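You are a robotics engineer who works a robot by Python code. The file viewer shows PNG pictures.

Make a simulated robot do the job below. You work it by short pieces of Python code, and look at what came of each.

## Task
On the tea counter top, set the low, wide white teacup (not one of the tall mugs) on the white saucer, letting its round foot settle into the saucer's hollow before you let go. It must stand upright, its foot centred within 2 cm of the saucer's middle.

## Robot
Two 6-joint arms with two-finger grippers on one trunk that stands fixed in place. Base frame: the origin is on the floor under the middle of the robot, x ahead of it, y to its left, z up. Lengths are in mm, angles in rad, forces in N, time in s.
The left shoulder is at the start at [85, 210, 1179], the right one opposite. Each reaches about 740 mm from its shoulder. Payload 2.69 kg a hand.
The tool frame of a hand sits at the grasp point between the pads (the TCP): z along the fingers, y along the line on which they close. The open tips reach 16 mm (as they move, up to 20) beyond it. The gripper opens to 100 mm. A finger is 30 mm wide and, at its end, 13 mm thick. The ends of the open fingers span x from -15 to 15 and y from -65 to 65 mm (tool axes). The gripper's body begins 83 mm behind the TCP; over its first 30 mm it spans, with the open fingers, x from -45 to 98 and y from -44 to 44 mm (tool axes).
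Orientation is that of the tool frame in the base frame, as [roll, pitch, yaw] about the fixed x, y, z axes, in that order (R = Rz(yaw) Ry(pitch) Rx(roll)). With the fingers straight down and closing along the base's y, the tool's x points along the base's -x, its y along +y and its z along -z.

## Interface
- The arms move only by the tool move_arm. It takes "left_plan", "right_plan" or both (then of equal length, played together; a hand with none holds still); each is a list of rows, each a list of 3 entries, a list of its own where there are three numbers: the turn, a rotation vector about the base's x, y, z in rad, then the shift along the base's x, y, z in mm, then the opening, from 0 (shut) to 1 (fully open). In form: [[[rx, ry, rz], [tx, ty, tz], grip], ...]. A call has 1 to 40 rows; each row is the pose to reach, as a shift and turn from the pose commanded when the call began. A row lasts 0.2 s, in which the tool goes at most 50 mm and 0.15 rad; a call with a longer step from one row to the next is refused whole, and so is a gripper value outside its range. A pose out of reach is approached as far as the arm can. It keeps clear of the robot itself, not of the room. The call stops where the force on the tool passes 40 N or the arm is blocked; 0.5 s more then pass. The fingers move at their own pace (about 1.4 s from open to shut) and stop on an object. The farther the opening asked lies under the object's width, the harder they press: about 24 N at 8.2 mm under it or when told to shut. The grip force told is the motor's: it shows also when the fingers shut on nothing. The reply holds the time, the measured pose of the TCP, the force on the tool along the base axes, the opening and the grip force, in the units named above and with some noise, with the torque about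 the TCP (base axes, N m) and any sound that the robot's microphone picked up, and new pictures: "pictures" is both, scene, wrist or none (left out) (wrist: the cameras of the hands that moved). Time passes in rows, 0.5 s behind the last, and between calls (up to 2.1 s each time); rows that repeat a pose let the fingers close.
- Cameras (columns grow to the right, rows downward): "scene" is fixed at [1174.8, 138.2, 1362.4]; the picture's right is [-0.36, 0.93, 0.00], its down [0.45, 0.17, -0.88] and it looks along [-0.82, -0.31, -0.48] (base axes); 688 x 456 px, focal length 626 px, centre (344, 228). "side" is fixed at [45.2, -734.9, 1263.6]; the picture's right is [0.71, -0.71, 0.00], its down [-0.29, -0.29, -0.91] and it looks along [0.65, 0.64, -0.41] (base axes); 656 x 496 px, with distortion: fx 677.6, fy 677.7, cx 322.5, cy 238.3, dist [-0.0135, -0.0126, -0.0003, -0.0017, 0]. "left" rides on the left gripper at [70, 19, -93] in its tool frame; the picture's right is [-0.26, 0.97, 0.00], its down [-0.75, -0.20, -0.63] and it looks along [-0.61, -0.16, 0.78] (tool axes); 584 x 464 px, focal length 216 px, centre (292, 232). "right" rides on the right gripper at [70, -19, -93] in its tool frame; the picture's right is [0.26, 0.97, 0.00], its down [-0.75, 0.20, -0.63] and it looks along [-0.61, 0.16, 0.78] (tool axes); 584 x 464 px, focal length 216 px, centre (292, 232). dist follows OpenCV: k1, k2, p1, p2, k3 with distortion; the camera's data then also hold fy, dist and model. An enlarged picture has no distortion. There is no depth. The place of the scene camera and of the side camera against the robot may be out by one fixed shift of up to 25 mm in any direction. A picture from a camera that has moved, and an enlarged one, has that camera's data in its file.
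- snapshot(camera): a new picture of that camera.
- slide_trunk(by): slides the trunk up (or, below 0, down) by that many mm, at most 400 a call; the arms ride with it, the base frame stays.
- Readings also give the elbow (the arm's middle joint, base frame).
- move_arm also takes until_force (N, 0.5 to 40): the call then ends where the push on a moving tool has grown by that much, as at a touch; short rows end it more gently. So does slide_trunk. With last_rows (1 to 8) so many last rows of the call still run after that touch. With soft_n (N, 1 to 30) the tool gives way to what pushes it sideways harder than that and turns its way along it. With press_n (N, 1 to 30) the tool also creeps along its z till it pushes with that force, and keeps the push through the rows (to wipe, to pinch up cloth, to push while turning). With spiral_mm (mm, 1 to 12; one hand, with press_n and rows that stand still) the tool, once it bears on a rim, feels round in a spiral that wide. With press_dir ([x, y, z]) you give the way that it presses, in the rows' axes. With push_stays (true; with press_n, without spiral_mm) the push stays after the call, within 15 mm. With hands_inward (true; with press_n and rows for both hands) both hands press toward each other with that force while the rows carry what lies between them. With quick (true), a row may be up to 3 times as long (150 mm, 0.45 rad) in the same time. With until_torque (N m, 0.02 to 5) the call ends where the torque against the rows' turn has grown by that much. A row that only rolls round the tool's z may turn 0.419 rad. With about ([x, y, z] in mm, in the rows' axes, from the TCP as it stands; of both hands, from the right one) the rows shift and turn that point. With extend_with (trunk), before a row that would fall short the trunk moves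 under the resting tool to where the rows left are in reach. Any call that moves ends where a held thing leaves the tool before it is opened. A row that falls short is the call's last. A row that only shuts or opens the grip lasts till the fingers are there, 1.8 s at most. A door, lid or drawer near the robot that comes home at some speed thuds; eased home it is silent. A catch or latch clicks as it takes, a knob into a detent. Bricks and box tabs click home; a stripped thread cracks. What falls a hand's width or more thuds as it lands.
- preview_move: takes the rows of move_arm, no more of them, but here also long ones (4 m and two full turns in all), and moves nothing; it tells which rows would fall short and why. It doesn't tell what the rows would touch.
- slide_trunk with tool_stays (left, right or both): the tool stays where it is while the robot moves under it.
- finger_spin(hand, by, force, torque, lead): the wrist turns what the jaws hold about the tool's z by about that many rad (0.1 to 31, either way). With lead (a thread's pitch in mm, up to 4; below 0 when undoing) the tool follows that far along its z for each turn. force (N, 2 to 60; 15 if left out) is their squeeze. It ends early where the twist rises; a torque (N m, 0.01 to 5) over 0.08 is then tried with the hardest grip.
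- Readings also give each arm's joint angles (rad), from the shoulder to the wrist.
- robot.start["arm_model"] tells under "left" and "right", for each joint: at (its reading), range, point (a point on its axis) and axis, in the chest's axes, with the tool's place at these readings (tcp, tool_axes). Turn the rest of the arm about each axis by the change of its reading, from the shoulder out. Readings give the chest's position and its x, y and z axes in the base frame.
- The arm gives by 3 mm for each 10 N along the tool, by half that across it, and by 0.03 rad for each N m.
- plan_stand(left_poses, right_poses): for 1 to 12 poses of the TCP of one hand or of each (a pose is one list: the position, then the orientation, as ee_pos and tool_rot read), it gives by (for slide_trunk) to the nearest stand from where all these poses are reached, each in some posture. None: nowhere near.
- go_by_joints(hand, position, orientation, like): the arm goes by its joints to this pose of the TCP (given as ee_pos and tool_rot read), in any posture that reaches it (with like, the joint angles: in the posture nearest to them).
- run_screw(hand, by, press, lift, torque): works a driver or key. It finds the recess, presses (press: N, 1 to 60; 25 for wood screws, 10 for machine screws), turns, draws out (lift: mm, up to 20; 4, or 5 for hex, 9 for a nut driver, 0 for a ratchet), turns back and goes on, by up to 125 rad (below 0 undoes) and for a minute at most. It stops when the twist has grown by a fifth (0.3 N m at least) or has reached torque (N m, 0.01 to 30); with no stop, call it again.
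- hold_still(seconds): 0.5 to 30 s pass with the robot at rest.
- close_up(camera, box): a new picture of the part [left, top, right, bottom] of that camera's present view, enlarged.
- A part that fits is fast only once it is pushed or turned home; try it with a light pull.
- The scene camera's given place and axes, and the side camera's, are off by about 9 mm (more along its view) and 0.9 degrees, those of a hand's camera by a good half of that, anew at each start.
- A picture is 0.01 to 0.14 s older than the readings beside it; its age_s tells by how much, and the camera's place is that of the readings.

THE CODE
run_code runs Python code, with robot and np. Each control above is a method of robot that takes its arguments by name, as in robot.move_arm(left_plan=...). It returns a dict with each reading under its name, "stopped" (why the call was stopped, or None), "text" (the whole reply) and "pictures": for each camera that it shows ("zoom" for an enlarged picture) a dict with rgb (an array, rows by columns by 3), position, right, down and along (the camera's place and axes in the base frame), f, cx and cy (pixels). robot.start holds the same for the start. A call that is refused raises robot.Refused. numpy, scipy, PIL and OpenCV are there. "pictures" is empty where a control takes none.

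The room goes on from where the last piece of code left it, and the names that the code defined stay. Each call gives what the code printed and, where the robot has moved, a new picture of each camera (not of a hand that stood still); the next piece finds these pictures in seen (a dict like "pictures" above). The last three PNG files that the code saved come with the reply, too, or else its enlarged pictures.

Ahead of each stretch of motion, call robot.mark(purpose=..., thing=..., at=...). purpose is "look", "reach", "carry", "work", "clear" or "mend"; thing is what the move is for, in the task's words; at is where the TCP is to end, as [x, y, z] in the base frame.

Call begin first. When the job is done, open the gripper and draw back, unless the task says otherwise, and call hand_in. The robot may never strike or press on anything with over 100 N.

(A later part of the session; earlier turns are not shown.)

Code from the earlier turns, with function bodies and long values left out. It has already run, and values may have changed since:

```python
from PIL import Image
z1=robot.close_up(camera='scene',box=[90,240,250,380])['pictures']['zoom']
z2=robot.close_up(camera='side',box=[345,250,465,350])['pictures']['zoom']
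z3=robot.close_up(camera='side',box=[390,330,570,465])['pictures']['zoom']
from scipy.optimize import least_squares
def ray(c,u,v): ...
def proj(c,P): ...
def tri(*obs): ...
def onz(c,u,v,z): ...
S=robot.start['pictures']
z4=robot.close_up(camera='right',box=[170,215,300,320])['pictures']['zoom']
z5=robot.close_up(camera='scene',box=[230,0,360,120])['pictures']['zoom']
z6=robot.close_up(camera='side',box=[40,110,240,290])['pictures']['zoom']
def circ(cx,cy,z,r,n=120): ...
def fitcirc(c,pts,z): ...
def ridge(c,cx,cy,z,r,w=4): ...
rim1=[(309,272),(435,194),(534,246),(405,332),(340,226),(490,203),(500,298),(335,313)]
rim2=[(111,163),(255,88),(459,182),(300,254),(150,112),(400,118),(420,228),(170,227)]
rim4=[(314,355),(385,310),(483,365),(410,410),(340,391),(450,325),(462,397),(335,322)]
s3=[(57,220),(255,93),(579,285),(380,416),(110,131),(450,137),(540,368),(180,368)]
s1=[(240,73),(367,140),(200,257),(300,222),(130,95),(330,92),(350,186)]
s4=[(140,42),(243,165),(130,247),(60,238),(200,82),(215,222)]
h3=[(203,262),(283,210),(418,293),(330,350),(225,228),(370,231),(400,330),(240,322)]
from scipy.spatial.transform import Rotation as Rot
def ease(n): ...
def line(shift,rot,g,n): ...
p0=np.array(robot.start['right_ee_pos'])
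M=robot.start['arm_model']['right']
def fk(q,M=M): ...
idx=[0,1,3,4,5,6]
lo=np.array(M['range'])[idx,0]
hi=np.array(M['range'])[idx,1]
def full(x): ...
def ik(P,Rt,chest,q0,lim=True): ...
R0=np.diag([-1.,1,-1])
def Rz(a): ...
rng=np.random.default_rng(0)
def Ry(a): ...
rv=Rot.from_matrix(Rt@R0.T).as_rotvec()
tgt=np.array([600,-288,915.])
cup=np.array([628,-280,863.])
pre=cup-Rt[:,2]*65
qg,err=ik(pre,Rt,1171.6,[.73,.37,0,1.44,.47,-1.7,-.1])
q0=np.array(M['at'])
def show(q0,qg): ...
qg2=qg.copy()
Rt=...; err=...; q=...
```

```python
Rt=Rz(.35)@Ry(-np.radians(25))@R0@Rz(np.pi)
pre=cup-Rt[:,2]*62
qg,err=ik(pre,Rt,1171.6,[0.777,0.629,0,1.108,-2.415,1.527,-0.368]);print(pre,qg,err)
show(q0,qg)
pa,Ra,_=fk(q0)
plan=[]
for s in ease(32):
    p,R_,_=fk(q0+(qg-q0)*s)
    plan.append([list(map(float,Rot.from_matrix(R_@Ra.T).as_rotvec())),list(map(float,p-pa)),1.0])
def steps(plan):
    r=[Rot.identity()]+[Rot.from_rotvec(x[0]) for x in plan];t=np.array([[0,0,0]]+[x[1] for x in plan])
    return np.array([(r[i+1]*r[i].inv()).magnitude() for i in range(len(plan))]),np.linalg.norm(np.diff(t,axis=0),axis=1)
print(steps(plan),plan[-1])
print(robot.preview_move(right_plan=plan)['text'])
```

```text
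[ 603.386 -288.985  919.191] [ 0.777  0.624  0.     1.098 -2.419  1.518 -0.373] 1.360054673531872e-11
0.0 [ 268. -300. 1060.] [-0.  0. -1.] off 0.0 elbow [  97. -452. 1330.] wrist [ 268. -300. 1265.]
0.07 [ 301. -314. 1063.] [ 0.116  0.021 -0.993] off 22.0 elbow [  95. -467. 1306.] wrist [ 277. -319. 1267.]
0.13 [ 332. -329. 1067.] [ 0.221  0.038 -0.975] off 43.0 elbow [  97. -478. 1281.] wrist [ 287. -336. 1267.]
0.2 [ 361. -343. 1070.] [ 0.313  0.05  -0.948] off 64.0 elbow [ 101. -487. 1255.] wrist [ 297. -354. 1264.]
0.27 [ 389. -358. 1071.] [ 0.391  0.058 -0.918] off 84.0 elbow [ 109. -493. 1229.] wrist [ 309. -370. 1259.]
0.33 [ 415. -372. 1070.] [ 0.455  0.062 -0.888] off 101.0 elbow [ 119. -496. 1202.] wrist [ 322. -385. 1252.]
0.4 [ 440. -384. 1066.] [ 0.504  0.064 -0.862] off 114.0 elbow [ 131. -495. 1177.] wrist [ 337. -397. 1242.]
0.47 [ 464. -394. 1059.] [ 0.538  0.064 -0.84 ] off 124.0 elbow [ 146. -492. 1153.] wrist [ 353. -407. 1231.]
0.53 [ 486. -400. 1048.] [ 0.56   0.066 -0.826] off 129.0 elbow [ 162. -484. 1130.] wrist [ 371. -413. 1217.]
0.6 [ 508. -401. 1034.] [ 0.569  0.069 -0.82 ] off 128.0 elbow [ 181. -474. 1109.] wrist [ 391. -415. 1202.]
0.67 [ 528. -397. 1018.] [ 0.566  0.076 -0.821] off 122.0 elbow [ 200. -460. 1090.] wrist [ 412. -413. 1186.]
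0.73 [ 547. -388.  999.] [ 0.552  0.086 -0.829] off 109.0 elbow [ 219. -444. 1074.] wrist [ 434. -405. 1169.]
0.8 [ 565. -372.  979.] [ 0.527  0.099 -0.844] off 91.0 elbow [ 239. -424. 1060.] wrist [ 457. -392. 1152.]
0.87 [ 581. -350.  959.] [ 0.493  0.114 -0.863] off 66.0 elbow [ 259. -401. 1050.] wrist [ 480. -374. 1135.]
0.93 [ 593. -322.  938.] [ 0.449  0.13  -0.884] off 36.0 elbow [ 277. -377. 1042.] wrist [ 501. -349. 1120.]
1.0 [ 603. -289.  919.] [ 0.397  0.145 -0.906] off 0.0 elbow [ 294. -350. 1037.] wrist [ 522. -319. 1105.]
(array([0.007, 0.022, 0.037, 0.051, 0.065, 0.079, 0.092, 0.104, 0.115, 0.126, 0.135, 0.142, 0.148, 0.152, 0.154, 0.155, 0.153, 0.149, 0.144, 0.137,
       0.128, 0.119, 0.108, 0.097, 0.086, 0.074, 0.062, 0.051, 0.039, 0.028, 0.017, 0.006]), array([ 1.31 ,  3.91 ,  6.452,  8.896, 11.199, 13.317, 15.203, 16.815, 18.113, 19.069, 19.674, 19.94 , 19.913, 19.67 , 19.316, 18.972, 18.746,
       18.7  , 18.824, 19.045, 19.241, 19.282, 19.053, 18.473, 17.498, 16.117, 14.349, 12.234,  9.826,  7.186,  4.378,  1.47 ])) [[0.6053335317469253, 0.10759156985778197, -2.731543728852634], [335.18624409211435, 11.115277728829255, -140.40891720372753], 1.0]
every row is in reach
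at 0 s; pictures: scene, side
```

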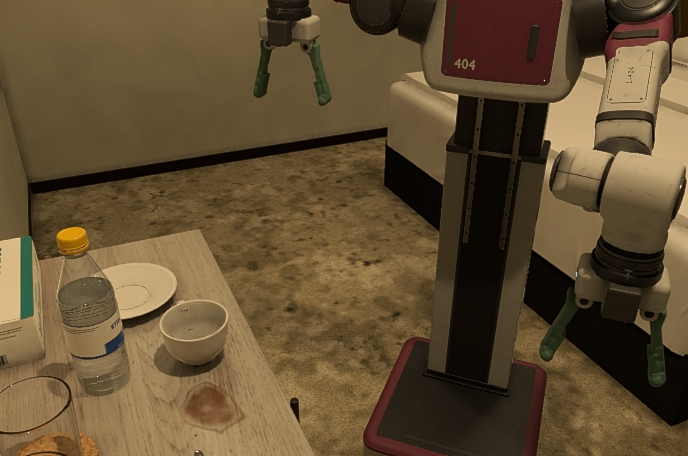

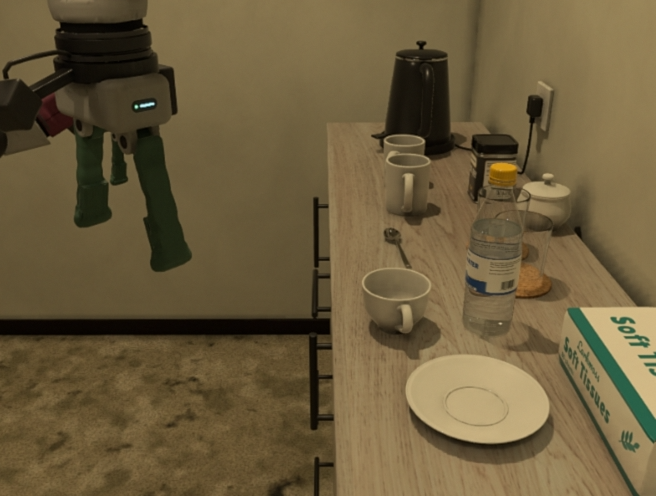

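```python
def trap(n,k):
    v=np.minimum(1,np.minimum(np.arange(1,n+1),np.arange(n,0,-1))/(k+1));return np.cumsum(v)/v.sum()
def box(x,y,z,n=7):
    return np.array(np.meshgrid(np.linspace(*x,n),np.linspace(*y,n),np.linspace(*z,n))).reshape(3,-1).T
hand=np.r_[box((-15,15),(-65,65),(-83,16)),box((-45,100),(-52,52),(-150,-83))]
def bottle_gap(p,R_):
    W=p+hand@R_.T;W=W[W[:,2]<1035]
    if not len(W): return 999
    r=np.interp(W[:,2],[950,1000],[34,18])
    return (np.linalg.norm(W[:,:2]-[710,-364],axis=1)-r).min()
for k in (0.0,0.3):
    plan=[];q=q0.copy();print('k',k)
    for s in trap(26,4):
        p,R_,_=fk(q0+(qg-q0)*s)
        sh=k*(p-pa)+(1-k)*(pre-p0)*s
        plan.append([list(map(float,Rot.from_matrix(R_@Ra.T).as_rotvec())),list(map(float,sh)),1.0])
        qn,err=ik(p0+sh,R_,1171.6,q)
        print(round(s,2),(p0+sh).round(),qn,round(err,1),np.abs(qn-q).max().round(2),round(bottle_gap(p0+sh,R_)));q=qn
    print([x.max() for x in steps(plan)],robot.preview_move(right_plan=plan)['text'])
    if k==0: plan0=plan
plan3=plan
print(bottle_gap(cup,Rt))
```

```text
k 0.0
0.01 [ 271. -300. 1058.] [ 0.013  2.147  0.     2.238 -1.098  1.222 -2.531] 0.0 0.03 999
0.03 [ 277. -300. 1056.] [ 0.011  2.138  0.     2.24  -1.122  1.194 -2.477] 0.0 0.05 999
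0.05 [ 286. -299. 1052.] [ 0.002  2.129  0.     2.242 -1.157  1.148 -2.395] 0.0 0.08 408
0.09 [ 299. -299. 1047.] [-0.022  2.13   0.     2.243 -1.2    1.073 -2.287] 0.0 0.11 380
0.14 [ 314. -299. 1041.] [-0.072  2.156  0.     2.242 -1.244  0.954 -2.151] 0.0 0.14 360
0.18 [ 329. -298. 1034.] [-0.143  2.21   0.     2.236 -1.277  0.808 -2.012] 0.0 0.15 337
0.23 [ 344. -298. 1028.] [-0.229  2.284  0.     2.223 -1.301  0.646 -1.863] 0.0 0.16 315
0.27 [ 360. -297. 1021.] [-0.32   2.372  0.     2.204 -1.321  0.48  -1.699] 0.0 0.17 294
0.32 [ 375. -297. 1015.] [-0.41   2.467  0.     2.177 -1.343  0.322 -1.515] 0.0 0.18 273
0.36 [ 390. -296. 1009.] [-0.494  2.566  0.     2.142 -1.375  0.178 -1.303] 0.2 0.21 254
0.41 [ 405. -296. 1002.] [-0.561  2.566  0.     2.091 -1.262  0.104 -1.304] 6.0 0.11 235
0.45 [ 421. -295.  996.] [-0.642  2.566  0.     2.052 -1.041  0.019 -1.414] 10.0 0.22 217
0.5 [ 436. -295.  989.] [-0.736  2.557  0.     2.226 -0.132 -0.28  -2.224] 0.0 0.91 201
0.55 [ 451. -294.  983.] [-0.758  2.566  0.     2.149 -0.324 -0.241 -1.892] 11.6 0.33 185
0.59 [ 466. -294.  977.] [-0.767  2.566  0.     2.118 -0.393 -0.239 -1.685] 25.5 0.21 170
0.64 [ 481. -293.  970.] [-0.773  2.566  0.     2.095 -0.427 -0.24  -1.515] 40.1 0.17 153
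0.68 [ 497. -293.  964.] [-0.777  2.566  0.     2.077 -0.44  -0.238 -1.366] 55.0 0.15 137
0.73 [ 512. -292.  958.] [-0.778  2.566  0.     2.062 -0.432 -0.228 -1.241] 70.4 0.13 120
0.77 [ 527. -292.  951.] [-0.774  2.566  0.     2.049 -0.394 -0.207 -1.151] 86.1 0.09 102
0.82 [ 542. -291.  945.] [-0.759  2.566  0.     2.036 -0.261 -0.15  -1.156] 102.0 0.13 85
0.86 [ 558. -291.  938.] [-0.774  2.566  0.     1.953  0.549  0.163 -1.858] 115.9 0.81 69
0.91 [ 573. -290.  932.] [-0.8    2.566  0.     1.923  0.653  0.221 -1.857] 129.5 0.1 57
0.95 [ 585. -290.  927.] [-0.817  2.566  0.     1.903  0.693  0.253 -1.814] 140.8 0.04 48
0.97 [ 594. -289.  923.] [-0.827  2.566  0.     1.889  0.71   0.272 -1.771] 149.6 0.04 41
0.99 [ 600. -289.  920.] [-0.834  2.566  0.     1.88   0.717  0.283 -1.739] 155.5 0.03 37
1.0 [ 603. -289.  919.] [-0.837  2.566  0.     1.876  0.72   0.289 -1.723] 158.5 0.02 34
[np.float64(0.1456605237349665), np.float64(16.5321606614711)] right hand would fall short: row 11, 12, 13, 14, 15, 16, 17, 18, 19, 20, 21, 22, 23, 24, 25, 26 (row 11: joint 2 at its end (1 is at the shoulder); short by 12.0 mm and 0.105 rad; another posture of the arm reaches the last pose; with extend_with the robot looks for a place from which the rows are in reach)
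k 0.3
0.01 [ 272. -301. 1059.] [ 0.016  2.144  0.     2.235 -1.098  1.227 -2.533] 0.0 0.03 999
0.03 [ 279. -302. 1057.] [ 0.018  2.129  0.     2.23  -1.122  1.21  -2.483] 0.0 0.05 999
0.05 [ 289. -303. 1055.] [ 0.019  2.109  0.     2.222 -1.158  1.181 -2.408] 0.0 0.08 999
0.09 [ 303. -305. 1052.] [ 0.013  2.089  0.     2.211 -1.203  1.135 -2.308] 0.0 0.1 387
0.14 [ 320. -308. 1048.] [-0.013  2.085  0.     2.196 -1.248  1.057 -2.186] 0.0 0.12 363
0.18 [ 337. -310. 1045.] [-0.063  2.108  0.     2.178 -1.278  0.948 -2.066] 0.0 0.12 341
0.23 [ 353. -313. 1041.] [-0.135  2.157  0.     2.155 -1.289  0.814 -1.948] 0.0 0.13 316
0.27 [ 369. -316. 1036.] [-0.22   2.221  0.     2.129 -1.285  0.666 -1.828] 0.0 0.15 298
0.32 [ 385. -318. 1032.] [-0.311  2.293  0.     2.098 -1.264  0.518 -1.709] 0.0 0.15 275
0.36 [ 401. -320. 1027.] [-0.402  2.364  0.     2.062 -1.226  0.378 -1.597] 0.0 0.14 249
0.41 [ 417. -322. 1021.] [-0.491  2.429  0.     2.025 -1.159  0.253 -1.507] 0.0 0.13 232
0.45 [ 432. -324. 1015.] [-0.576  2.484  0.     1.988 -1.044  0.144 -1.465] 0.0 0.12 215
0.5 [ 448. -325. 1009.] [-0.658  2.52   0.     1.965 -0.831  0.047 -1.531] 0.0 0.21 183
0.55 [ 463. -326. 1002.] [-0.73   2.52   0.     2.035 -0.261 -0.097 -1.982] 1.4 0.57 168
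0.59 [ 478. -326.  995.] [-0.747  2.566  0.     2.013 -0.297 -0.116 -1.768] 14.5 0.21 154
0.64 [ 493. -325.  987.] [-0.753  2.566  0.     2.007 -0.273 -0.127 -1.655] 29.5 0.11 139
0.68 [ 508. -323.  979.] [-0.756  2.566  0.     1.999 -0.243 -0.125 -1.551] 45.4 0.1 124
0.73 [ 522. -321.  970.] [-0.753  2.566  0.     1.991 -0.15  -0.096 -1.513] 61.9 0.09 107
0.77 [ 537. -318.  962.] [-0.755  2.566  0.     1.951  0.326  0.068 -1.866] 78.2 0.48 90
0.82 [ 551. -314.  953.] [-0.782  2.566  0.     1.92   0.551  0.157 -1.978] 93.7 0.22 74
0.86 [ 564. -309.  945.] [-0.802  2.566  0.     1.902  0.644  0.208 -1.959] 109.4 0.09 59
0.91 [ 578. -303.  936.] [-0.818  2.566  0.     1.889  0.69   0.243 -1.896] 125.4 0.06 49
0.95 [ 588. -298.  929.] [-0.827  2.566  0.     1.882  0.709  0.264 -1.832] 138.5 0.06 43
0.97 [ 596. -293.  924.] [-0.833  2.566  0.     1.879  0.716  0.278 -1.778] 148.5 0.05 38
0.99 [ 601. -290.  921.] [-0.836  2.566  0.     1.877  0.719  0.285 -1.741] 155.1 0.04 36
1.0 [ 603. -289.  919.] [-0.837  2.566  0.     1.876  0.72   0.288 -1.723] 158.5 0.02 35
[np.float64(0.1456605237349665), np.float64(17.593568995402713)] right hand would fall short: row 15, 16, 17, 18, 19, 20, 21, 22, 23, 24, 25, 26 (row 15: the arm can't take that pose from this posture; short by 18.0 mm and 0.14 rad; another posture of the arm reaches the last pose; with extend_with the robot looks for a place from which the rows are in reach)
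16.42574287583148
at 0 s; pictures: scene, side
```

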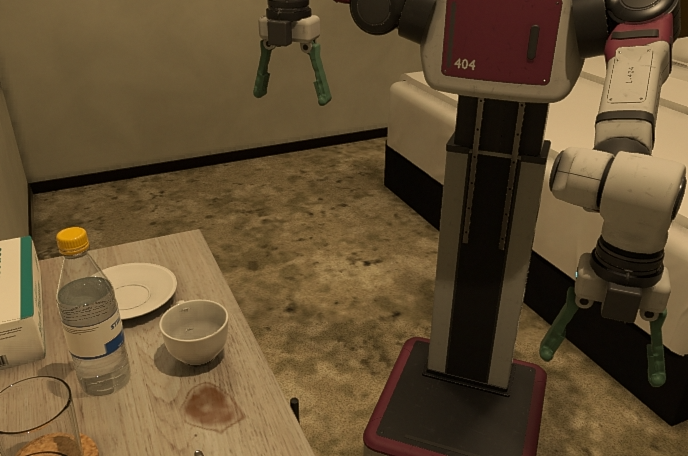

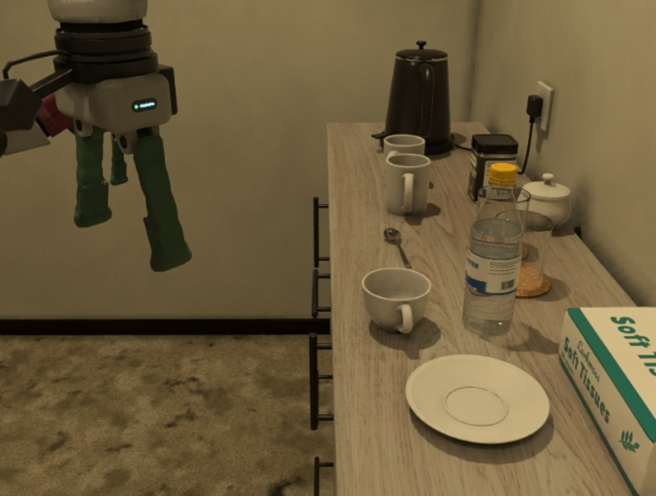

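```python
def jac(q):
    p,R_,_=fk(q);J=[]
    for i in idx:
        d=np.zeros(7);d[i]=1e-5;p2,R2,_=fk(q+d)
        J.append(np.r_[(p2-p)/300,Rot.from_matrix(R2@R_.T).as_rotvec()]/1e-5)
    return np.array(J).T
plan=[]
for s in trap(26,4):
    q=q0+(qg-q0)*s;p,R_,_=fk(q);J=jac(q)
    plan.append([list(map(float,Rot.from_matrix(R_@Ra.T).as_rotvec())),list(map(float,p-pa)),1.0])
    print(round(s,2),round(np.linalg.det(J),3),np.linalg.svd(J)[1][-1].round(3),round(bottle_gap(p-pa+p0,R_)))
print([x.max() for x in steps(plan)],robot.preview_move(right_plan=plan)['text'])
```

```text
0.01 -0.126 0.104 999
0.03 -0.117 0.095 999
0.05 -0.103 0.081 999
0.09 -0.08 0.061 999
0.14 -0.047 0.034 999
0.18 -0.008 0.005 999
0.23 0.037 0.025 999
0.27 0.087 0.057 339
0.32 0.143 0.09 316
0.36 0.202 0.124 293
0.41 0.266 0.158 273
0.45 0.333 0.193 244
0.5 0.403 0.227 228
0.55 0.473 0.26 194
0.59 0.544 0.291 165
0.64 0.613 0.319 137
0.68 0.679 0.341 108
0.73 0.742 0.352 94
0.77 0.799 0.355 84
0.82 0.849 0.352 69
0.86 0.891 0.346 52
0.91 0.923 0.338 38
0.95 0.942 0.33 33
0.97 0.951 0.323 33
0.99 0.955 0.318 34
1.0 0.956 0.315 35
[np.float64(0.1456605237349665), np.float64(24.618145894656717)] every row is in reach
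at 0 s; pictures: scene, side
```

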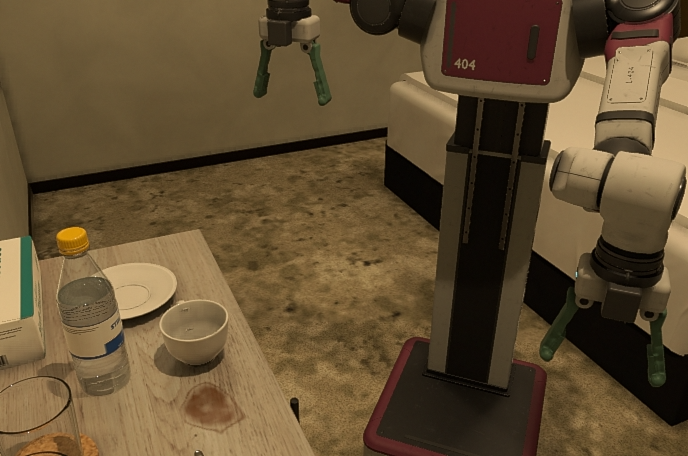

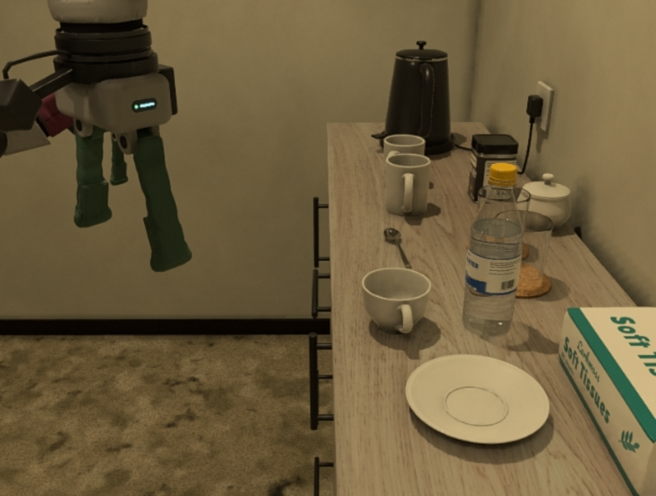

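```python
Rt=Rz(.40)@Ry(-np.radians(26))@R0@Rz(np.pi)
pre=cup-Rt[:,2]*62
qg,err=ik(pre,Rt,1171.6,qg);print(pre,qg,err,bottle_gap(cup,Rt))
robot.mark(purpose='reach',thing='white teacup',at=[float(x) for x in cup])
r=robot.go_by_joints(hand='right',position=[float(x) for x in pre],orientation=[float(x) for x in Rot.from_matrix(Rt).as_euler('xyz')],like=[float(x) for x in qg])
print(r['text'])
```

```text
[ 602.966 -290.584  918.725] [ 0.768  0.635  0.     1.088 -2.38   1.498 -0.434] 2.148871154903946e-13 15.606445217671059
time: 3.1
left_ee_pos: [562.1, 212.1, 892.2]
left_tool_rot: [-3.141, -0.001, -3.141]
left_wrist_force: [-0.6, 0.6, 0.9]
left_moment: [0.02, -0.02, 0.0]
left_width: 99.9
left_finger_force: 0.1
left_joint angles: [0.932, 0.119, 0.0, 1.117, 0.209, -2.004, 0.237]
left_elbow: [328.0, 204.5, 1022.0]
right_ee_pos: [602.9, -292.1, 919.0]
right_tool_rot: [-3.141, -0.455, 0.403]
right_wrist_force: [-0.3, 1.0, 0.6]
right_moment: [0.0, 0.03, -0.04]
right_width: 99.9
right_finger_force: 0.1
right_joint angles: [0.771, 0.634, 0.0, 1.084, -2.381, 1.497, -0.436]
right_elbow: [291.2, -353.4, 1037.5]
trunk travel left (down, up): [-729.0, 211.0]
chest position: [0.5, 0.1, 1171.6]
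chest axes: [[1.0, 0.0001, -0.0002], [-0.0001, 1.0, 0.0003], [0.0002, -0.0003, 1.0]]
at 3 s; pictures: scene, right, side
```

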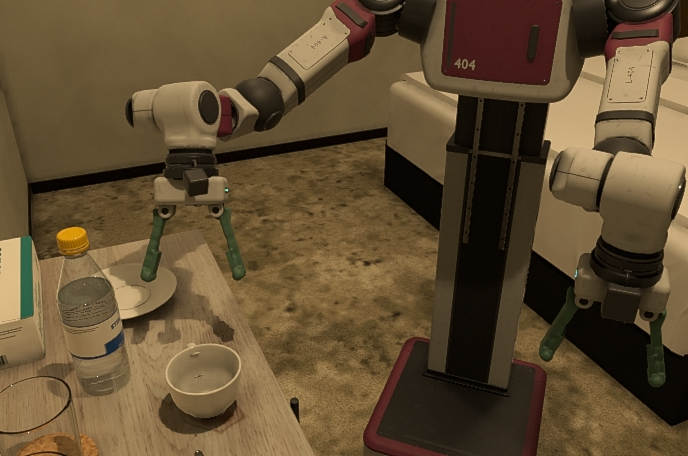

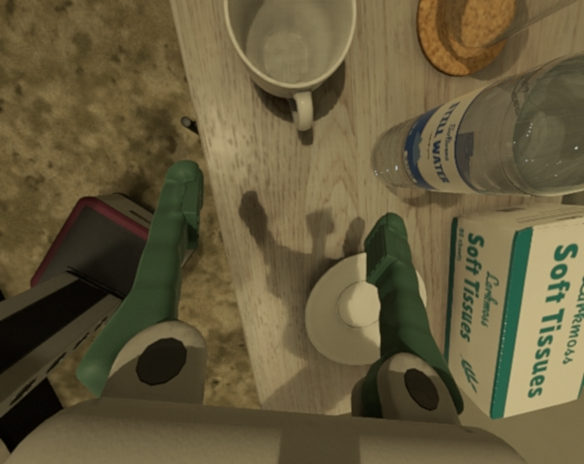

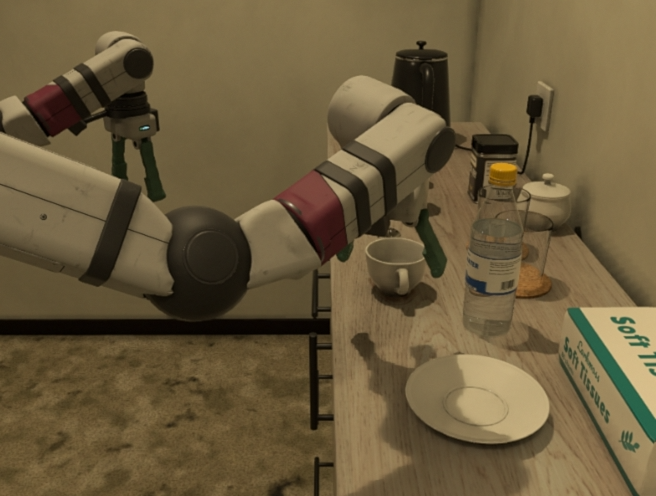

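```python
print(r.keys(), r['stopped'])
A=dict(seen)
a1=robot.close_up(camera='scene',box=[140,330,270,430])['pictures']['zoom']
a2=robot.close_up(camera='side',box=[335,215,455,305])['pictures']['zoom']
a3=robot.close_up(camera='right',box=[200,0,380,143])['pictures']['zoom']
for i,z in enumerate([a1,a2,a3]): Image.fromarray(z['rgb']).save(f'a{i}.png')
print(tri((A['scene'],203,368),(A['side'],394,251)))
print({a:b for a,b in A['right'].items() if a!='rgb'})
```

```text
dict_keys(['stopped', 'text', 'time', 'left_ee_pos', 'left_tool_rot', 'left_wrist_force', 'left_moment', 'left_width', 'left_finger_force', 'left_joint angles', 'left_elbow', 'right_ee_pos', 'right_tool_rot', 'right_wrist_force', 'right_moment', 'right_width', 'right_finger_force', 'right_joint angles', 'right_elbow', 'trunk travel left (down, up)', 'chest position', 'chest axes', 'pictures']) None
(array([ 705.093, -216.453,  866.613]), [np.float64(1.073991546040084), np.float64(1.0739915460402831)])
{'position': array([ 616.9, -264.4, 1034. ]), 'right': array([ 0.592, -0.798,  0.114]), 'down': array([-0.796, -0.557,  0.236]), 'along': array([-0.125, -0.231, -0.965]), 'f': 215.9, 'cx': 292.0, 'cy': 232.0, 'age_s': 0.038}
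at 3 s; pictures: a0.png, a1.png, a2.png
```

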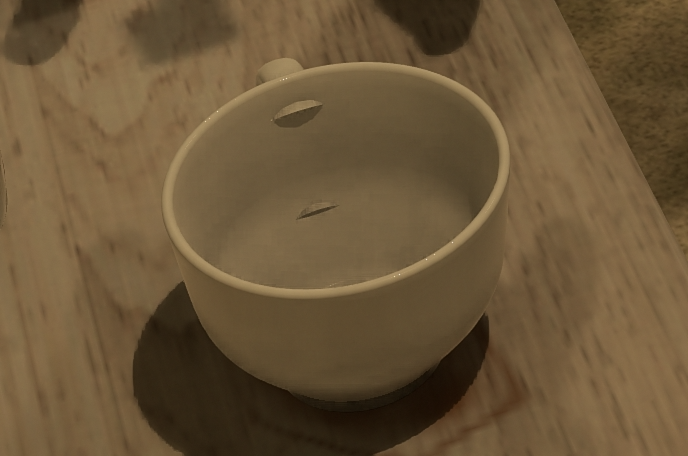

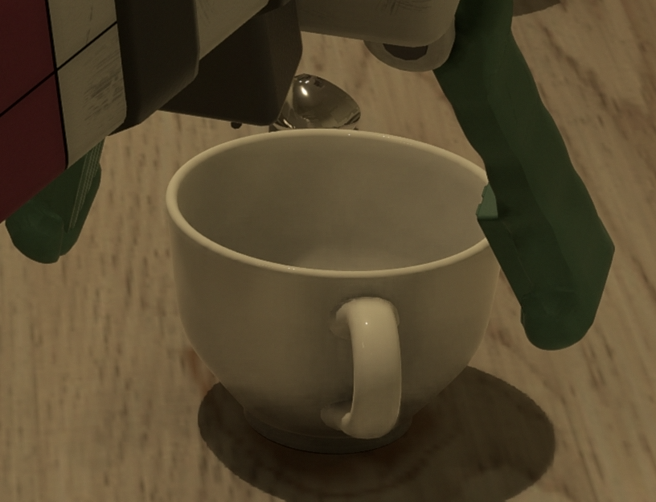

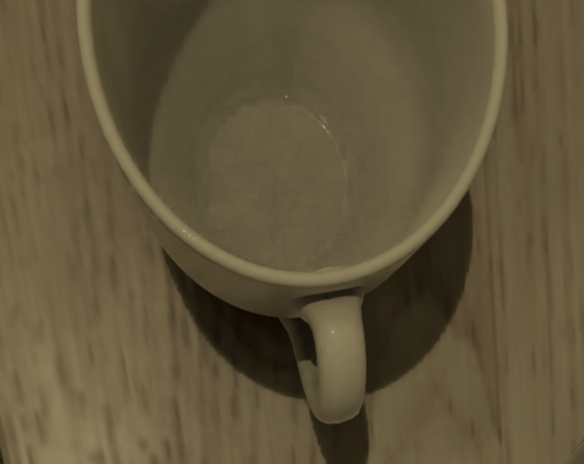

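```python
def ridgefit(c,pts,z,w=2.5):
    x,_=fitcirc(c,pts,z)
    for it in range(2):
        P=ridge(c,x[0],x[1],z,x[2],w)
        H,W=c['rgb'].shape[:2]
        P=P[(P[:,0]>8)&(P[:,1]>8)&(P[:,0]<W-8)&(P[:,1]<H-8)]
        x,s=fitcirc(c,P,z)
    return P
P1=ridgefit(a1,[(168,200),(375,67),(504,160),(300,293),(240,100),(430,262)],866)
P2=ridgefit(a2,[(172,195),(310,132),(340,272),(470,170),(450,254),(220,245)],866)
P3=ridgefit(a3,[(84,30),(125,160),(200,245),(300,280),(420,237),(490,120),(500,30)],866)
for nm,c,P in [('scene',a1,P1),('side',a2,P2),('hand',a3,P3)]:
    for z in (858,862,866,870): print(nm,z,fitcirc(c,P,z))
print('handle',tri((a1,282,66),(a2,367,307),(a3,336,325)))
print('foot',[fitcirc(a1,[(292,391),(320,406),(350,410),(390,402),(420,384),(438,364)],z) for z in (800,805,810)])
print('foot',[fitcirc(a2,[(245,412),(270,439),(320,453),(370,450),(400,436),(412,418)],z) for z in (800,805,810)])
a4=robot.close_up(camera='right',box=[285,240,450,375])['pictures']['zoom']
Image.fromarray(a4['rgb']).save('a4.png')
a5=robot.close_up(camera='right',box=[140,130,430,360])['pictures']['zoom']
Image.fromarray(np.clip(a5['rgb']*1.8,0,255).astype('uint8')).save('a5.png')
qn=np.array(r['right_joint angles'])
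for tilt in (30,35,40,45):
  for yaw in (0.2,0.4,0.6,0.85):
    R_=Rz(yaw)@Ry(-np.radians(tilt))@R0@Rz(np.pi)
    q,err=ik(np.array([704,-217,860.]),R_,1171.6,qn);q2,err2=ik(np.array([557,-448,863.]),R_,1171.6,qn)
    print(tilt,yaw,q,round(err,1),q2,round(err2,1))
```

```text
scene 858 (array([ 696.738, -223.227,   43.564]), np.float64(0.2802946974708782))
scene 862 (array([ 700.529, -220.36 ,   43.219]), np.float64(0.27806443717397517))
scene 866 (array([ 704.32 , -217.494,   42.873]), np.float64(0.2758343164349248))
scene 870 (array([ 708.111, -214.627,   42.528]), np.float64(0.27360431231020915))
side 858 (array([ 722.531, -205.622,   42.312]), np.float64(0.8538756006084877))
side 862 (array([ 715.85 , -210.841,   41.894]), np.float64(0.8452743889515237))
side 866 (array([ 709.17 , -216.06 ,   41.476]), np.float64(0.836673563117404))
side 870 (array([ 702.49 , -221.279,   41.059]), np.float64(0.8280731771579123))
hand 858 (array([ 717.096, -215.101,   43.782]), np.float64(0.08254584649423395))
hand 862 (array([ 714.819, -216.221,   42.787]), np.float64(0.080662433014914))
hand 866 (array([ 712.542, -217.342,   41.792]), np.float64(0.07877967492202592))
hand 870 (array([ 710.265, -218.462,   40.798]), np.float64(0.07689754886617564))
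handle (array([ 674.49, -254.54,  864.63]), [np.float64(1.9025788153962715), np.float64(2.4012180036192703), np.float64(2.546816848318355)])
foot [(array([ 700.683, -220.148,   21.923]), np.float64(0.08461553498201115)), (array([ 704.898, -216.962,   21.728]), np.float64(0.0838631824397274)), (array([ 709.113, -213.776,   21.533]), np.float64(0.08311083316319914))]
foot [(array([ 717.002, -211.084,   21.563]), np.float64(0.14419012371890214)), (array([ 709.756, -216.733,   21.331]), np.float64(0.14262129768810258)), (array([ 702.51 , -222.382,   21.098]), np.float64(0.14105304946477604))]
30 0.2 [ 1.191  0.36   0.     0.08  -2.569  0.798 -0.47 ] 8.2 [ 0.522  0.88   0.     0.892 -2.073  1.169 -0.61 ] 0.0
30 0.4 [ 1.182  0.381  0.     0.05  -2.418  0.82  -0.773] 14.0 [ 0.581  0.879  0.     0.736 -1.976  1.212 -0.927] 0.0
30 0.6 [ 1.174  0.399  0.     0.035 -2.31   0.866 -1.036] 22.6 [ 0.68   0.871  0.     0.521 -1.931  1.275 -1.255] 0.0
30 0.85 [ 1.164  0.418  0.     0.035 -2.233  0.943 -1.309] 36.2 [ 0.929  0.859  0.     0.035 -1.978  1.307 -1.75 ] 3.4
35 0.2 [ 1.118  0.361  0.     0.198 -2.536  0.781 -0.473] 0.0 [ 0.456  0.888  0.     0.94  -1.99   1.073 -0.63 ] 0.0
35 0.4 [ 1.159  0.381  0.     0.035 -2.307  0.756 -0.868] 6.2 [ 0.52   0.884  0.     0.769 -1.867  1.137 -0.968] 0.0
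35 0.6 [ 1.143  0.401  0.     0.035 -2.192  0.826 -1.126] 16.6 [ 0.631  0.875  0.     0.533 -1.81   1.231 -1.308] 0.0
35 0.85 [ 1.135  0.422  0.     0.035 -2.116  0.922 -1.389] 32.6 [ 0.89   0.862  0.     0.035 -1.861  1.311 -1.805] 4.9
40 0.2 [ 0.972  0.363  0.     0.475 -2.547  0.809 -0.405] 0.0 [ 0.395  0.889  0.     0.974 -1.905  0.972 -0.67 ] 0.0
40 0.4 [ 1.091  0.382  0.     0.122 -2.22   0.731 -0.917] 0.0 [ 0.466  0.883  0.     0.789 -1.754  1.062 -1.027] 0.0
40 0.6 [ 1.111  0.4    0.     0.035 -2.06   0.79  -1.232] 11.5 [ 0.589  0.872  0.     0.532 -1.689  1.192 -1.376] 0.0
40 0.85 [ 1.104  0.423  0.     0.035 -1.994  0.904 -1.475] 30.0 [ 0.851  0.861  0.     0.035 -1.746  1.317 -1.857] 7.0
45 0.2 [ 0.887  0.361  0.     0.596 -2.52   0.757 -0.404] 0.0 [ 0.341  0.883  0.     0.994 -1.811  0.871 -0.732] 0.0
45 0.4 [ 0.961  0.385  0.     0.347 -2.192  0.734 -0.878] 0.0 [ 0.417  0.875  0.     0.799 -1.636  0.991 -1.105] 0.0
45 0.6 [ 1.076  0.395  0.     0.035 -1.914  0.758 -1.352] 7.6 [ 0.556  0.864  0.     0.518 -1.566  1.16  -1.457] 0.0
45 0.85 [ 1.073  0.421  0.     0.035 -1.868  0.892 -1.566] 28.3 [ 0.814  0.857  0.     0.035 -1.633  1.325 -1.908] 9.8
at 3 s; pictures: a4.png, a5.png
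```

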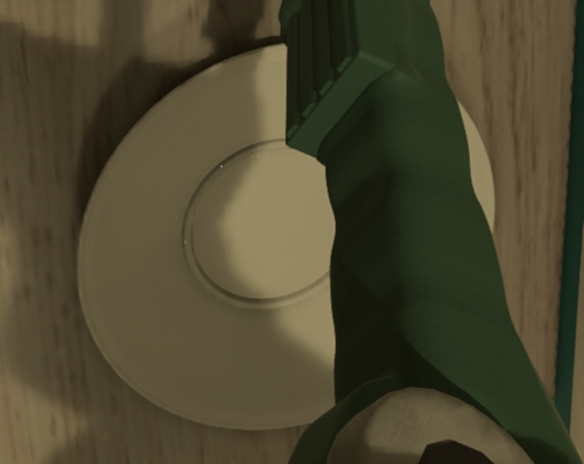

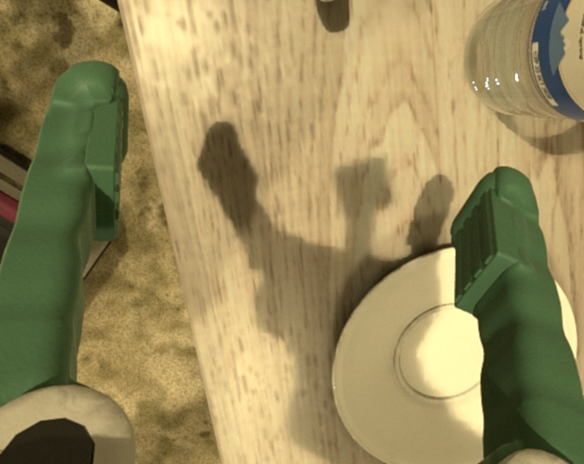

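```python
def pose(r): return np.array(r['right_ee_pos'],float),Rot.from_euler('xyz',r['right_tool_rot']).as_matrix()
r1=r
pc,Rc=pre.copy(),Rt.copy()     # commanded pose
Rg=Rz(.2)@Ry(-np.radians(40))@R0@Rz(np.pi)
grasp=np.array([701,-219.5,860.])
pre2=grasp-Rg[:,2]*54
rv=Rot.from_matrix(Rg@Rc.T).as_rotvec()
plan=line(pre2-pc,rv,1,7)
print(pre2,[x.max() for x in steps(plan)],[round(bottle_gap(pc+x[1],Rot.from_rotvec(x[0]).as_matrix()@Rc)) for x in plan],bottle_gap(grasp,Rg))
print('coaster',onz(A['right'],467,25,810))
pv=robot.preview_move(right_plan=plan+[[plan[-1][0],list(map(float,grasp+[4,0,-2]-pc)),1.0]])['text'];print(pv)
if 'every row' in pv:
    robot.mark(purpose='reach',thing='white teacup',at=[float(x) for x in grasp])
    r=robot.move_arm(right_plan=plan);print(r['text']);pc,Rc=pre2.copy(),Rg.copy();r2=r
```

```text
[ 666.981 -226.396  901.366] [np.float64(0.07019315791167435), np.float64(20.53875026571014)] [31, 27, 26, 29, 36, 42, 44] 44.41134317620761
coaster [ 844.625 -334.435  810.   ]
every row is in reach
time: 5.1
left_ee_pos: [562.0, 212.4, 892.2]
left_tool_rot: [-3.141, -0.001, -3.141]
left_wrist_force: [0.3, 0.6, -0.8]
left_moment: [-0.02, -0.03, 0.02]
left_width: 99.9
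left_finger_force: 0.1
left_joint angles: [0.932, 0.119, 0.0, 1.117, 0.209, -2.005, 0.237]
left_elbow: [328.0, 204.5, 1022.0]
right_ee_pos: [667.7, -226.4, 901.6]
right_tool_rot: [3.141, -0.692, 0.203]
right_wrist_force: [-0.5, 0.6, -1.0]
right_moment: [0.02, 0.01, 0.01]
right_width: 99.9
right_finger_force: 0.1
right_joint angles: [0.798, 0.433, 0.0, 1.016, -2.599, 1.148, -0.208]
right_elbow: [305.4, -300.2, 1017.6]
right joints allow a turn about the tool's z of: [3.142, -2.793]
trunk travel left (down, up): [-729.0, 211.0]
chest position: [0.6, 0.3, 1171.6]
chest axes: [[1.0, 0.0001, -0.0002], [-0.0001, 1.0, 0.0001], [0.0002, -0.0001, 1.0]]
at 5 s; pictures: scene, right, side
```

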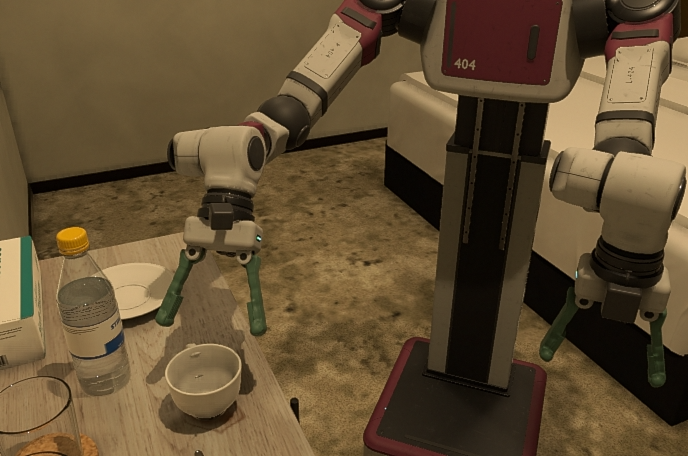

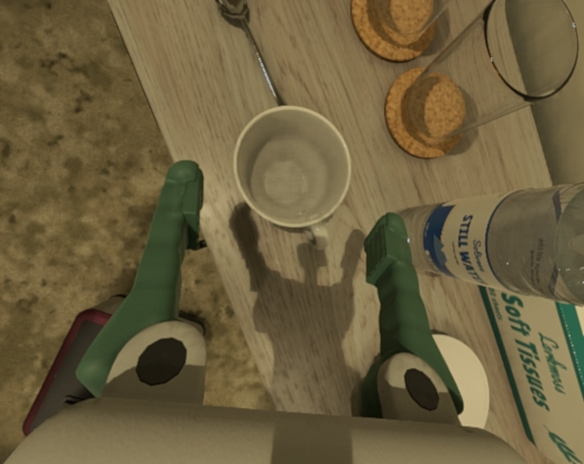

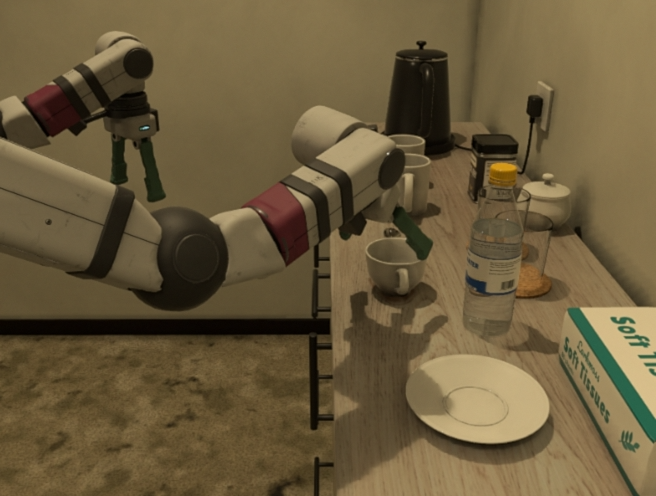

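```python
B=dict(seen)
b1=robot.close_up(camera='right',box=[200,95,390,255])['pictures']['zoom']
b2=robot.close_up(camera='scene',box=[130,235,290,425])['pictures']['zoom']
b3=robot.close_up(camera='side',box=[330,195,450,300])['pictures']['zoom']
for i,z in enumerate([b1,b2,b3]): Image.fromarray(np.clip(z['rgb']*1.6,0,255).astype('uint8')).save(f'b{i}.png')
def tozoom(c,z,pts): return np.array([proj(z,np.array(z['position'])+ray(c,u,v)[1]*100)[0] for u,v in pts])
Pb=ridgefit(b1,tozoom(B['right'],b1,[(236,165),(292,107),(349,165),(292,225)]),866)
for z in (858,862,866,870): print(z,fitcirc(b1,Pb,z))
```

```text
858 (array([ 714.459, -216.06 ,   44.281]), np.float64(0.15971326934885496))
862 (array([ 713.063, -215.877,   43.182]), np.float64(0.15574137298674157))
866 (array([ 711.667, -215.695,   42.083]), np.float64(0.1517702559695174))
870 (array([ 710.271, -215.512,   40.984]), np.float64(0.14779989453176356))
at 5 s; pictures: b0.png, b1.png, b2.png
```

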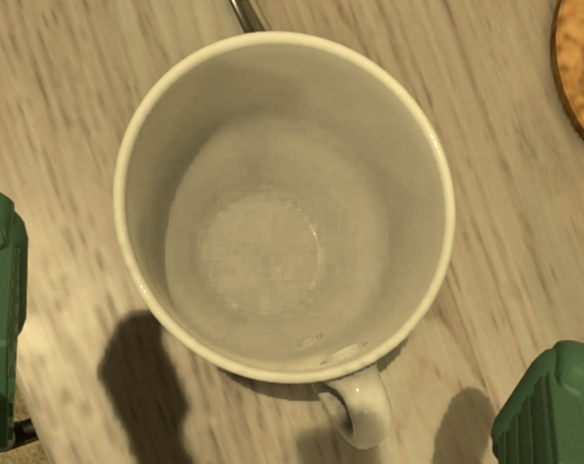

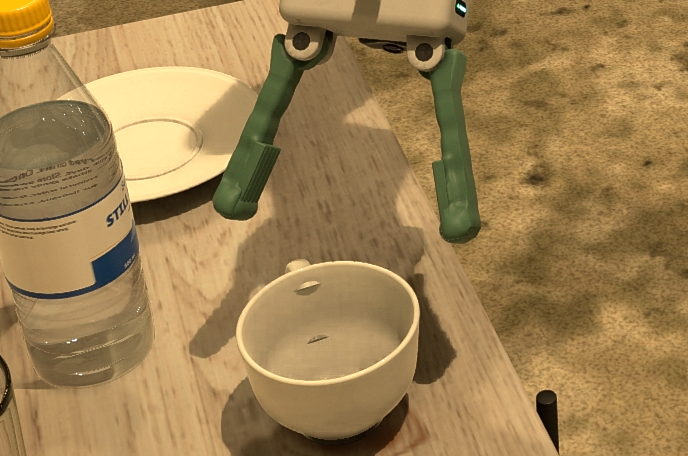

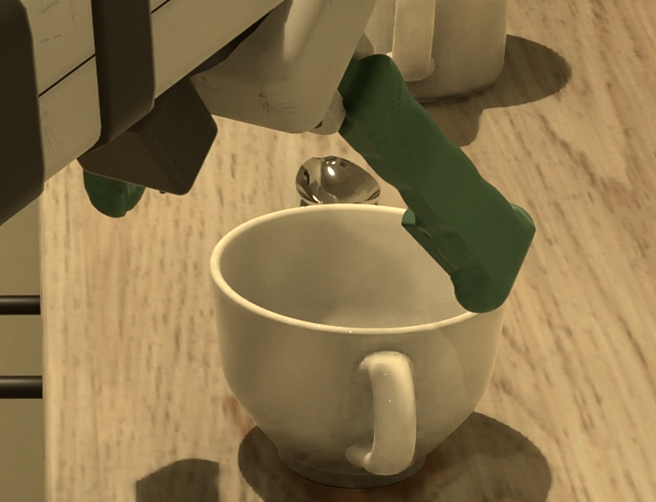

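```python
Pz1=ridgefit(z1,rim1,865);Pz2=ridgefit(z2,rim2,865);Pz4=ridgefit(z4,rim4,865)
P2c=P2[P2[:,0]<465]
T0=pose(robot.start);T1=pose(r1);T2=pose(r2)
def adj(c,e,T=None):
    dp,dr=e[:3],e[3:]
    if T is not None: dp=T[1]@dp;dr=T[1]@dr
    Q=Rot.from_rotvec(dr).as_matrix();d=dict(c)
    d['position']=c['position']+dp
    for k in('right','down','along'): d[k]=Q@c[k]
    return d
def cres(c,pts,C,rad,sig=0.5):
    pts=np.array(pts,float)
    D=c['along']+np.outer((pts[:,0]-c['cx'])/c['f'],c['right'])+np.outer((pts[:,1]-c['cy'])/c['f'],c['down'])
    P=c['position']+D*((C[2]-c['position'][2])/D[:,2])[:,None]
    return (np.linalg.norm(P[:,:2]-C[:2],axis=1)-rad)/sig*min(1,np.sqrt(8/len(pts)))
sa4=[(78,265),(110,155),(180,80),(275,43),(110,365),(170,413),(250,430),(494,200),(475,125)]
ha4=[(192,232),(222,168),(280,145),(210,280),(265,300),(328,274)]
hz1=[(165,162),(225,147),(275,176),(250,210),(180,229)]
def res(x):
    es,ed,eh=x[0:6],x[6:12],x[12:18]
    c0=np.r_[x[18:20],x[22]];c1=np.r_[x[20:22],x[22]];rr=x[23]
    sc=np.r_[x[24:26],x[26]];sr=x[27];hc=np.r_[x[24:26],x[28]];hr=x[29]
    px,py,pz=x[30:33];fc=np.r_[x[20:22],x[33]];fr=x[34]
    o=[es[:3]/10,es[3:]/.012,ed[:3]/10,ed[3:]/.012,eh[:3]/3.5,eh[3:]/.007]
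    o+=[cres(adj(z1,es),Pz1,c0,rr),cres(adj(z2,ed),Pz2,c0,rr),cres(adj(z4,eh,T0),Pz4,c0,rr,1.5)]
    o+=[cres(adj(a1,es),P1,c1,rr),cres(adj(a2,ed),P2c,c1,rr),cres(adj(a3,eh,T1),P3,c1,rr),cres(adj(b1,eh,T2),Pb,c1,rr)]
    o+=[cres(adj(z1,es),s1,sc,sr,1),cres(adj(z3,ed),s3,sc,sr,1),cres(adj(z4,eh,T0),s4,sc,sr,1.5),cres(adj(a4,eh,T1),sa4,sc,sr,1)]
    o+=[cres(adj(z1,es),hz1,hc,hr,1),cres(adj(z3,ed),h3,hc,hr,1),cres(adj(a4,eh,T1),ha4,hc,hr,1)]
    o+=[cres(adj(a1,es),[(292,391),(320,406),(350,410),(390,402),(420,384),(438,364)],fc,fr,1),cres(adj(a2,ed),[(245,412),(270,439),(320,453),(370,450),(400,436),(412,418)],fc,fr,1)]
    def pr(c,T,pl,uv,sig):
        P=T[0]+T[1]@np.array(pl);dep=(P-c['position'])@c['along']
        return (proj(c,P)[0]-uv)*dep/c['f']/sig
    o+=[pr(adj(b2,es),T2,[px,py,pz],(301,41),.6),pr(adj(b2,es),T2,[px,-py,pz],(424,52),.6),
        pr(adj(B['right'],eh,T2),T2,[px,py,pz],(421,389),.5),pr(adj(B['right'],eh,T2),T2,[px,-py,pz],(161,361),.5),
        pr(adj(z5,es),T0,[-px,py,pz],(385,180),.8),
        pr(adj(z6,ed),T0,[px,py,pz],(157,42),.6),pr(adj(z6,ed),T0,[px,-py,pz],(283,90),.6)]
    res.parts=o
    return np.concatenate(o)
x0=np.r_[np.zeros(18),630,-280,707,-217,866,42,558,-448,825,74,815,30,15,34,-75,805,21.5]
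sol=least_squares(res,x0,loss='soft_l1',x_scale='jac');X=sol.x;res(X)
print([round(float(np.sqrt((p**2).sum())),1) for p in res.parts])
sd=np.sqrt(np.diag(np.linalg.inv(sol.jac.T@sol.jac)))
print(X[:18].reshape(3,6));print(X[18:]);print(sd[18:])
```

```text
[0.5, 0.8, 1.6, 0.3, 0.8, 2.4, 1.5, 0.9, 0.6, 0.9, 0.9, 1.0, 0.9, 2.1, 2.2, 0.7, 2.4, 2.1, 1.6, 1.2, 0.4, 1.1, 0.1, 0.2, 0.2, 0.3, 0.3, 0.4, 0.2]
[[  3.207  -4.154  -0.432   0.007  -0.006  -0.002]
 [-10.979 -11.733   0.957   0.003  -0.001   0.001]
 [ -2.535   0.595   1.287   0.009  -0.005  -0.013]]
[ 635.146 -277.182  710.716 -216.145  861.496   42.498  563.289 -448.062  819.171   75.132  805.132   31.658   11.91    32.17   -74.728  799.384
   21.655]
[0.711 0.389 0.915 0.423 1.794 0.139 0.579 0.644 1.895 0.344 1.917 0.295 0.923 0.376 1.624 1.957 0.656]
at 5 s; pictures: none, as the robot has not moved
```

```python
es,ed,eh=X[0:6],X[6:12],X[12:18]
grasp=np.array([705.5,-217.2,856.0])
plan=line(grasp-pc,[0,0,0],1,7)
pv=robot.preview_move(right_plan=plan)['text'];print(pv)
if 'every row' in pv:
    robot.mark(purpose='reach',thing='white teacup',at=[float(x) for x in grasp])
    r=robot.move_arm(right_plan=plan);print(r['text']);pc=grasp.copy();r3=r
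    c1=robot.close_up(camera='right',box=[170,110,420,310])['pictures']['zoom']
    c2=robot.close_up(camera='scene',box=[130,300,290,430])['pictures']['zoom']
    c3=robot.close_up(camera='side',box=[330,195,450,300])['pictures']['zoom']
    for i,z in enumerate([c1,c2,c3]): Image.fromarray(np.clip(z['rgb']*1.5,0,255).astype('uint8')).save(f'c{i}.png')
```

```text
every row is in reach
time: 6.8
left_ee_pos: [562.0, 212.4, 892.1]
left_tool_rot: [-3.141, -0.001, -3.141]
left_wrist_force: [-0.5, -0.4, 0.2]
left_moment: [0.0, -0.01, -0.02]
left_width: 99.9
left_finger_force: 0.1
left_joint angles: [0.932, 0.119, 0.0, 1.117, 0.209, -2.005, 0.237]
left_elbow: [328.0, 204.5, 1022.0]
right_ee_pos: [705.6, -217.5, 856.9]
right_tool_rot: [-3.14, -0.692, 0.203]
right_wrist_force: [-0.6, -0.6, -0.2]
right_moment: [-0.02, 0.05, -0.03]
right_width: 99.9
right_finger_force: 0.1
right_joint angles: [0.993, 0.36, 0.0, 0.414, -2.529, 0.78, -0.436]
right_elbow: [338.7, -264.6, 1056.8]
right joints allow a turn about the tool's z of: [3.316, -2.443]
trunk travel left (down, up): [-729.0, 211.0]
chest position: [0.6, 0.3, 1171.6]
chest axes: [[1.0, 0.0, -0.0002], [0.0, 1.0, 0.0001], [0.0002, -0.0001, 1.0]]
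at 7 s; pictures: scene, right, side, c0.png, c1.png, c2.png
```

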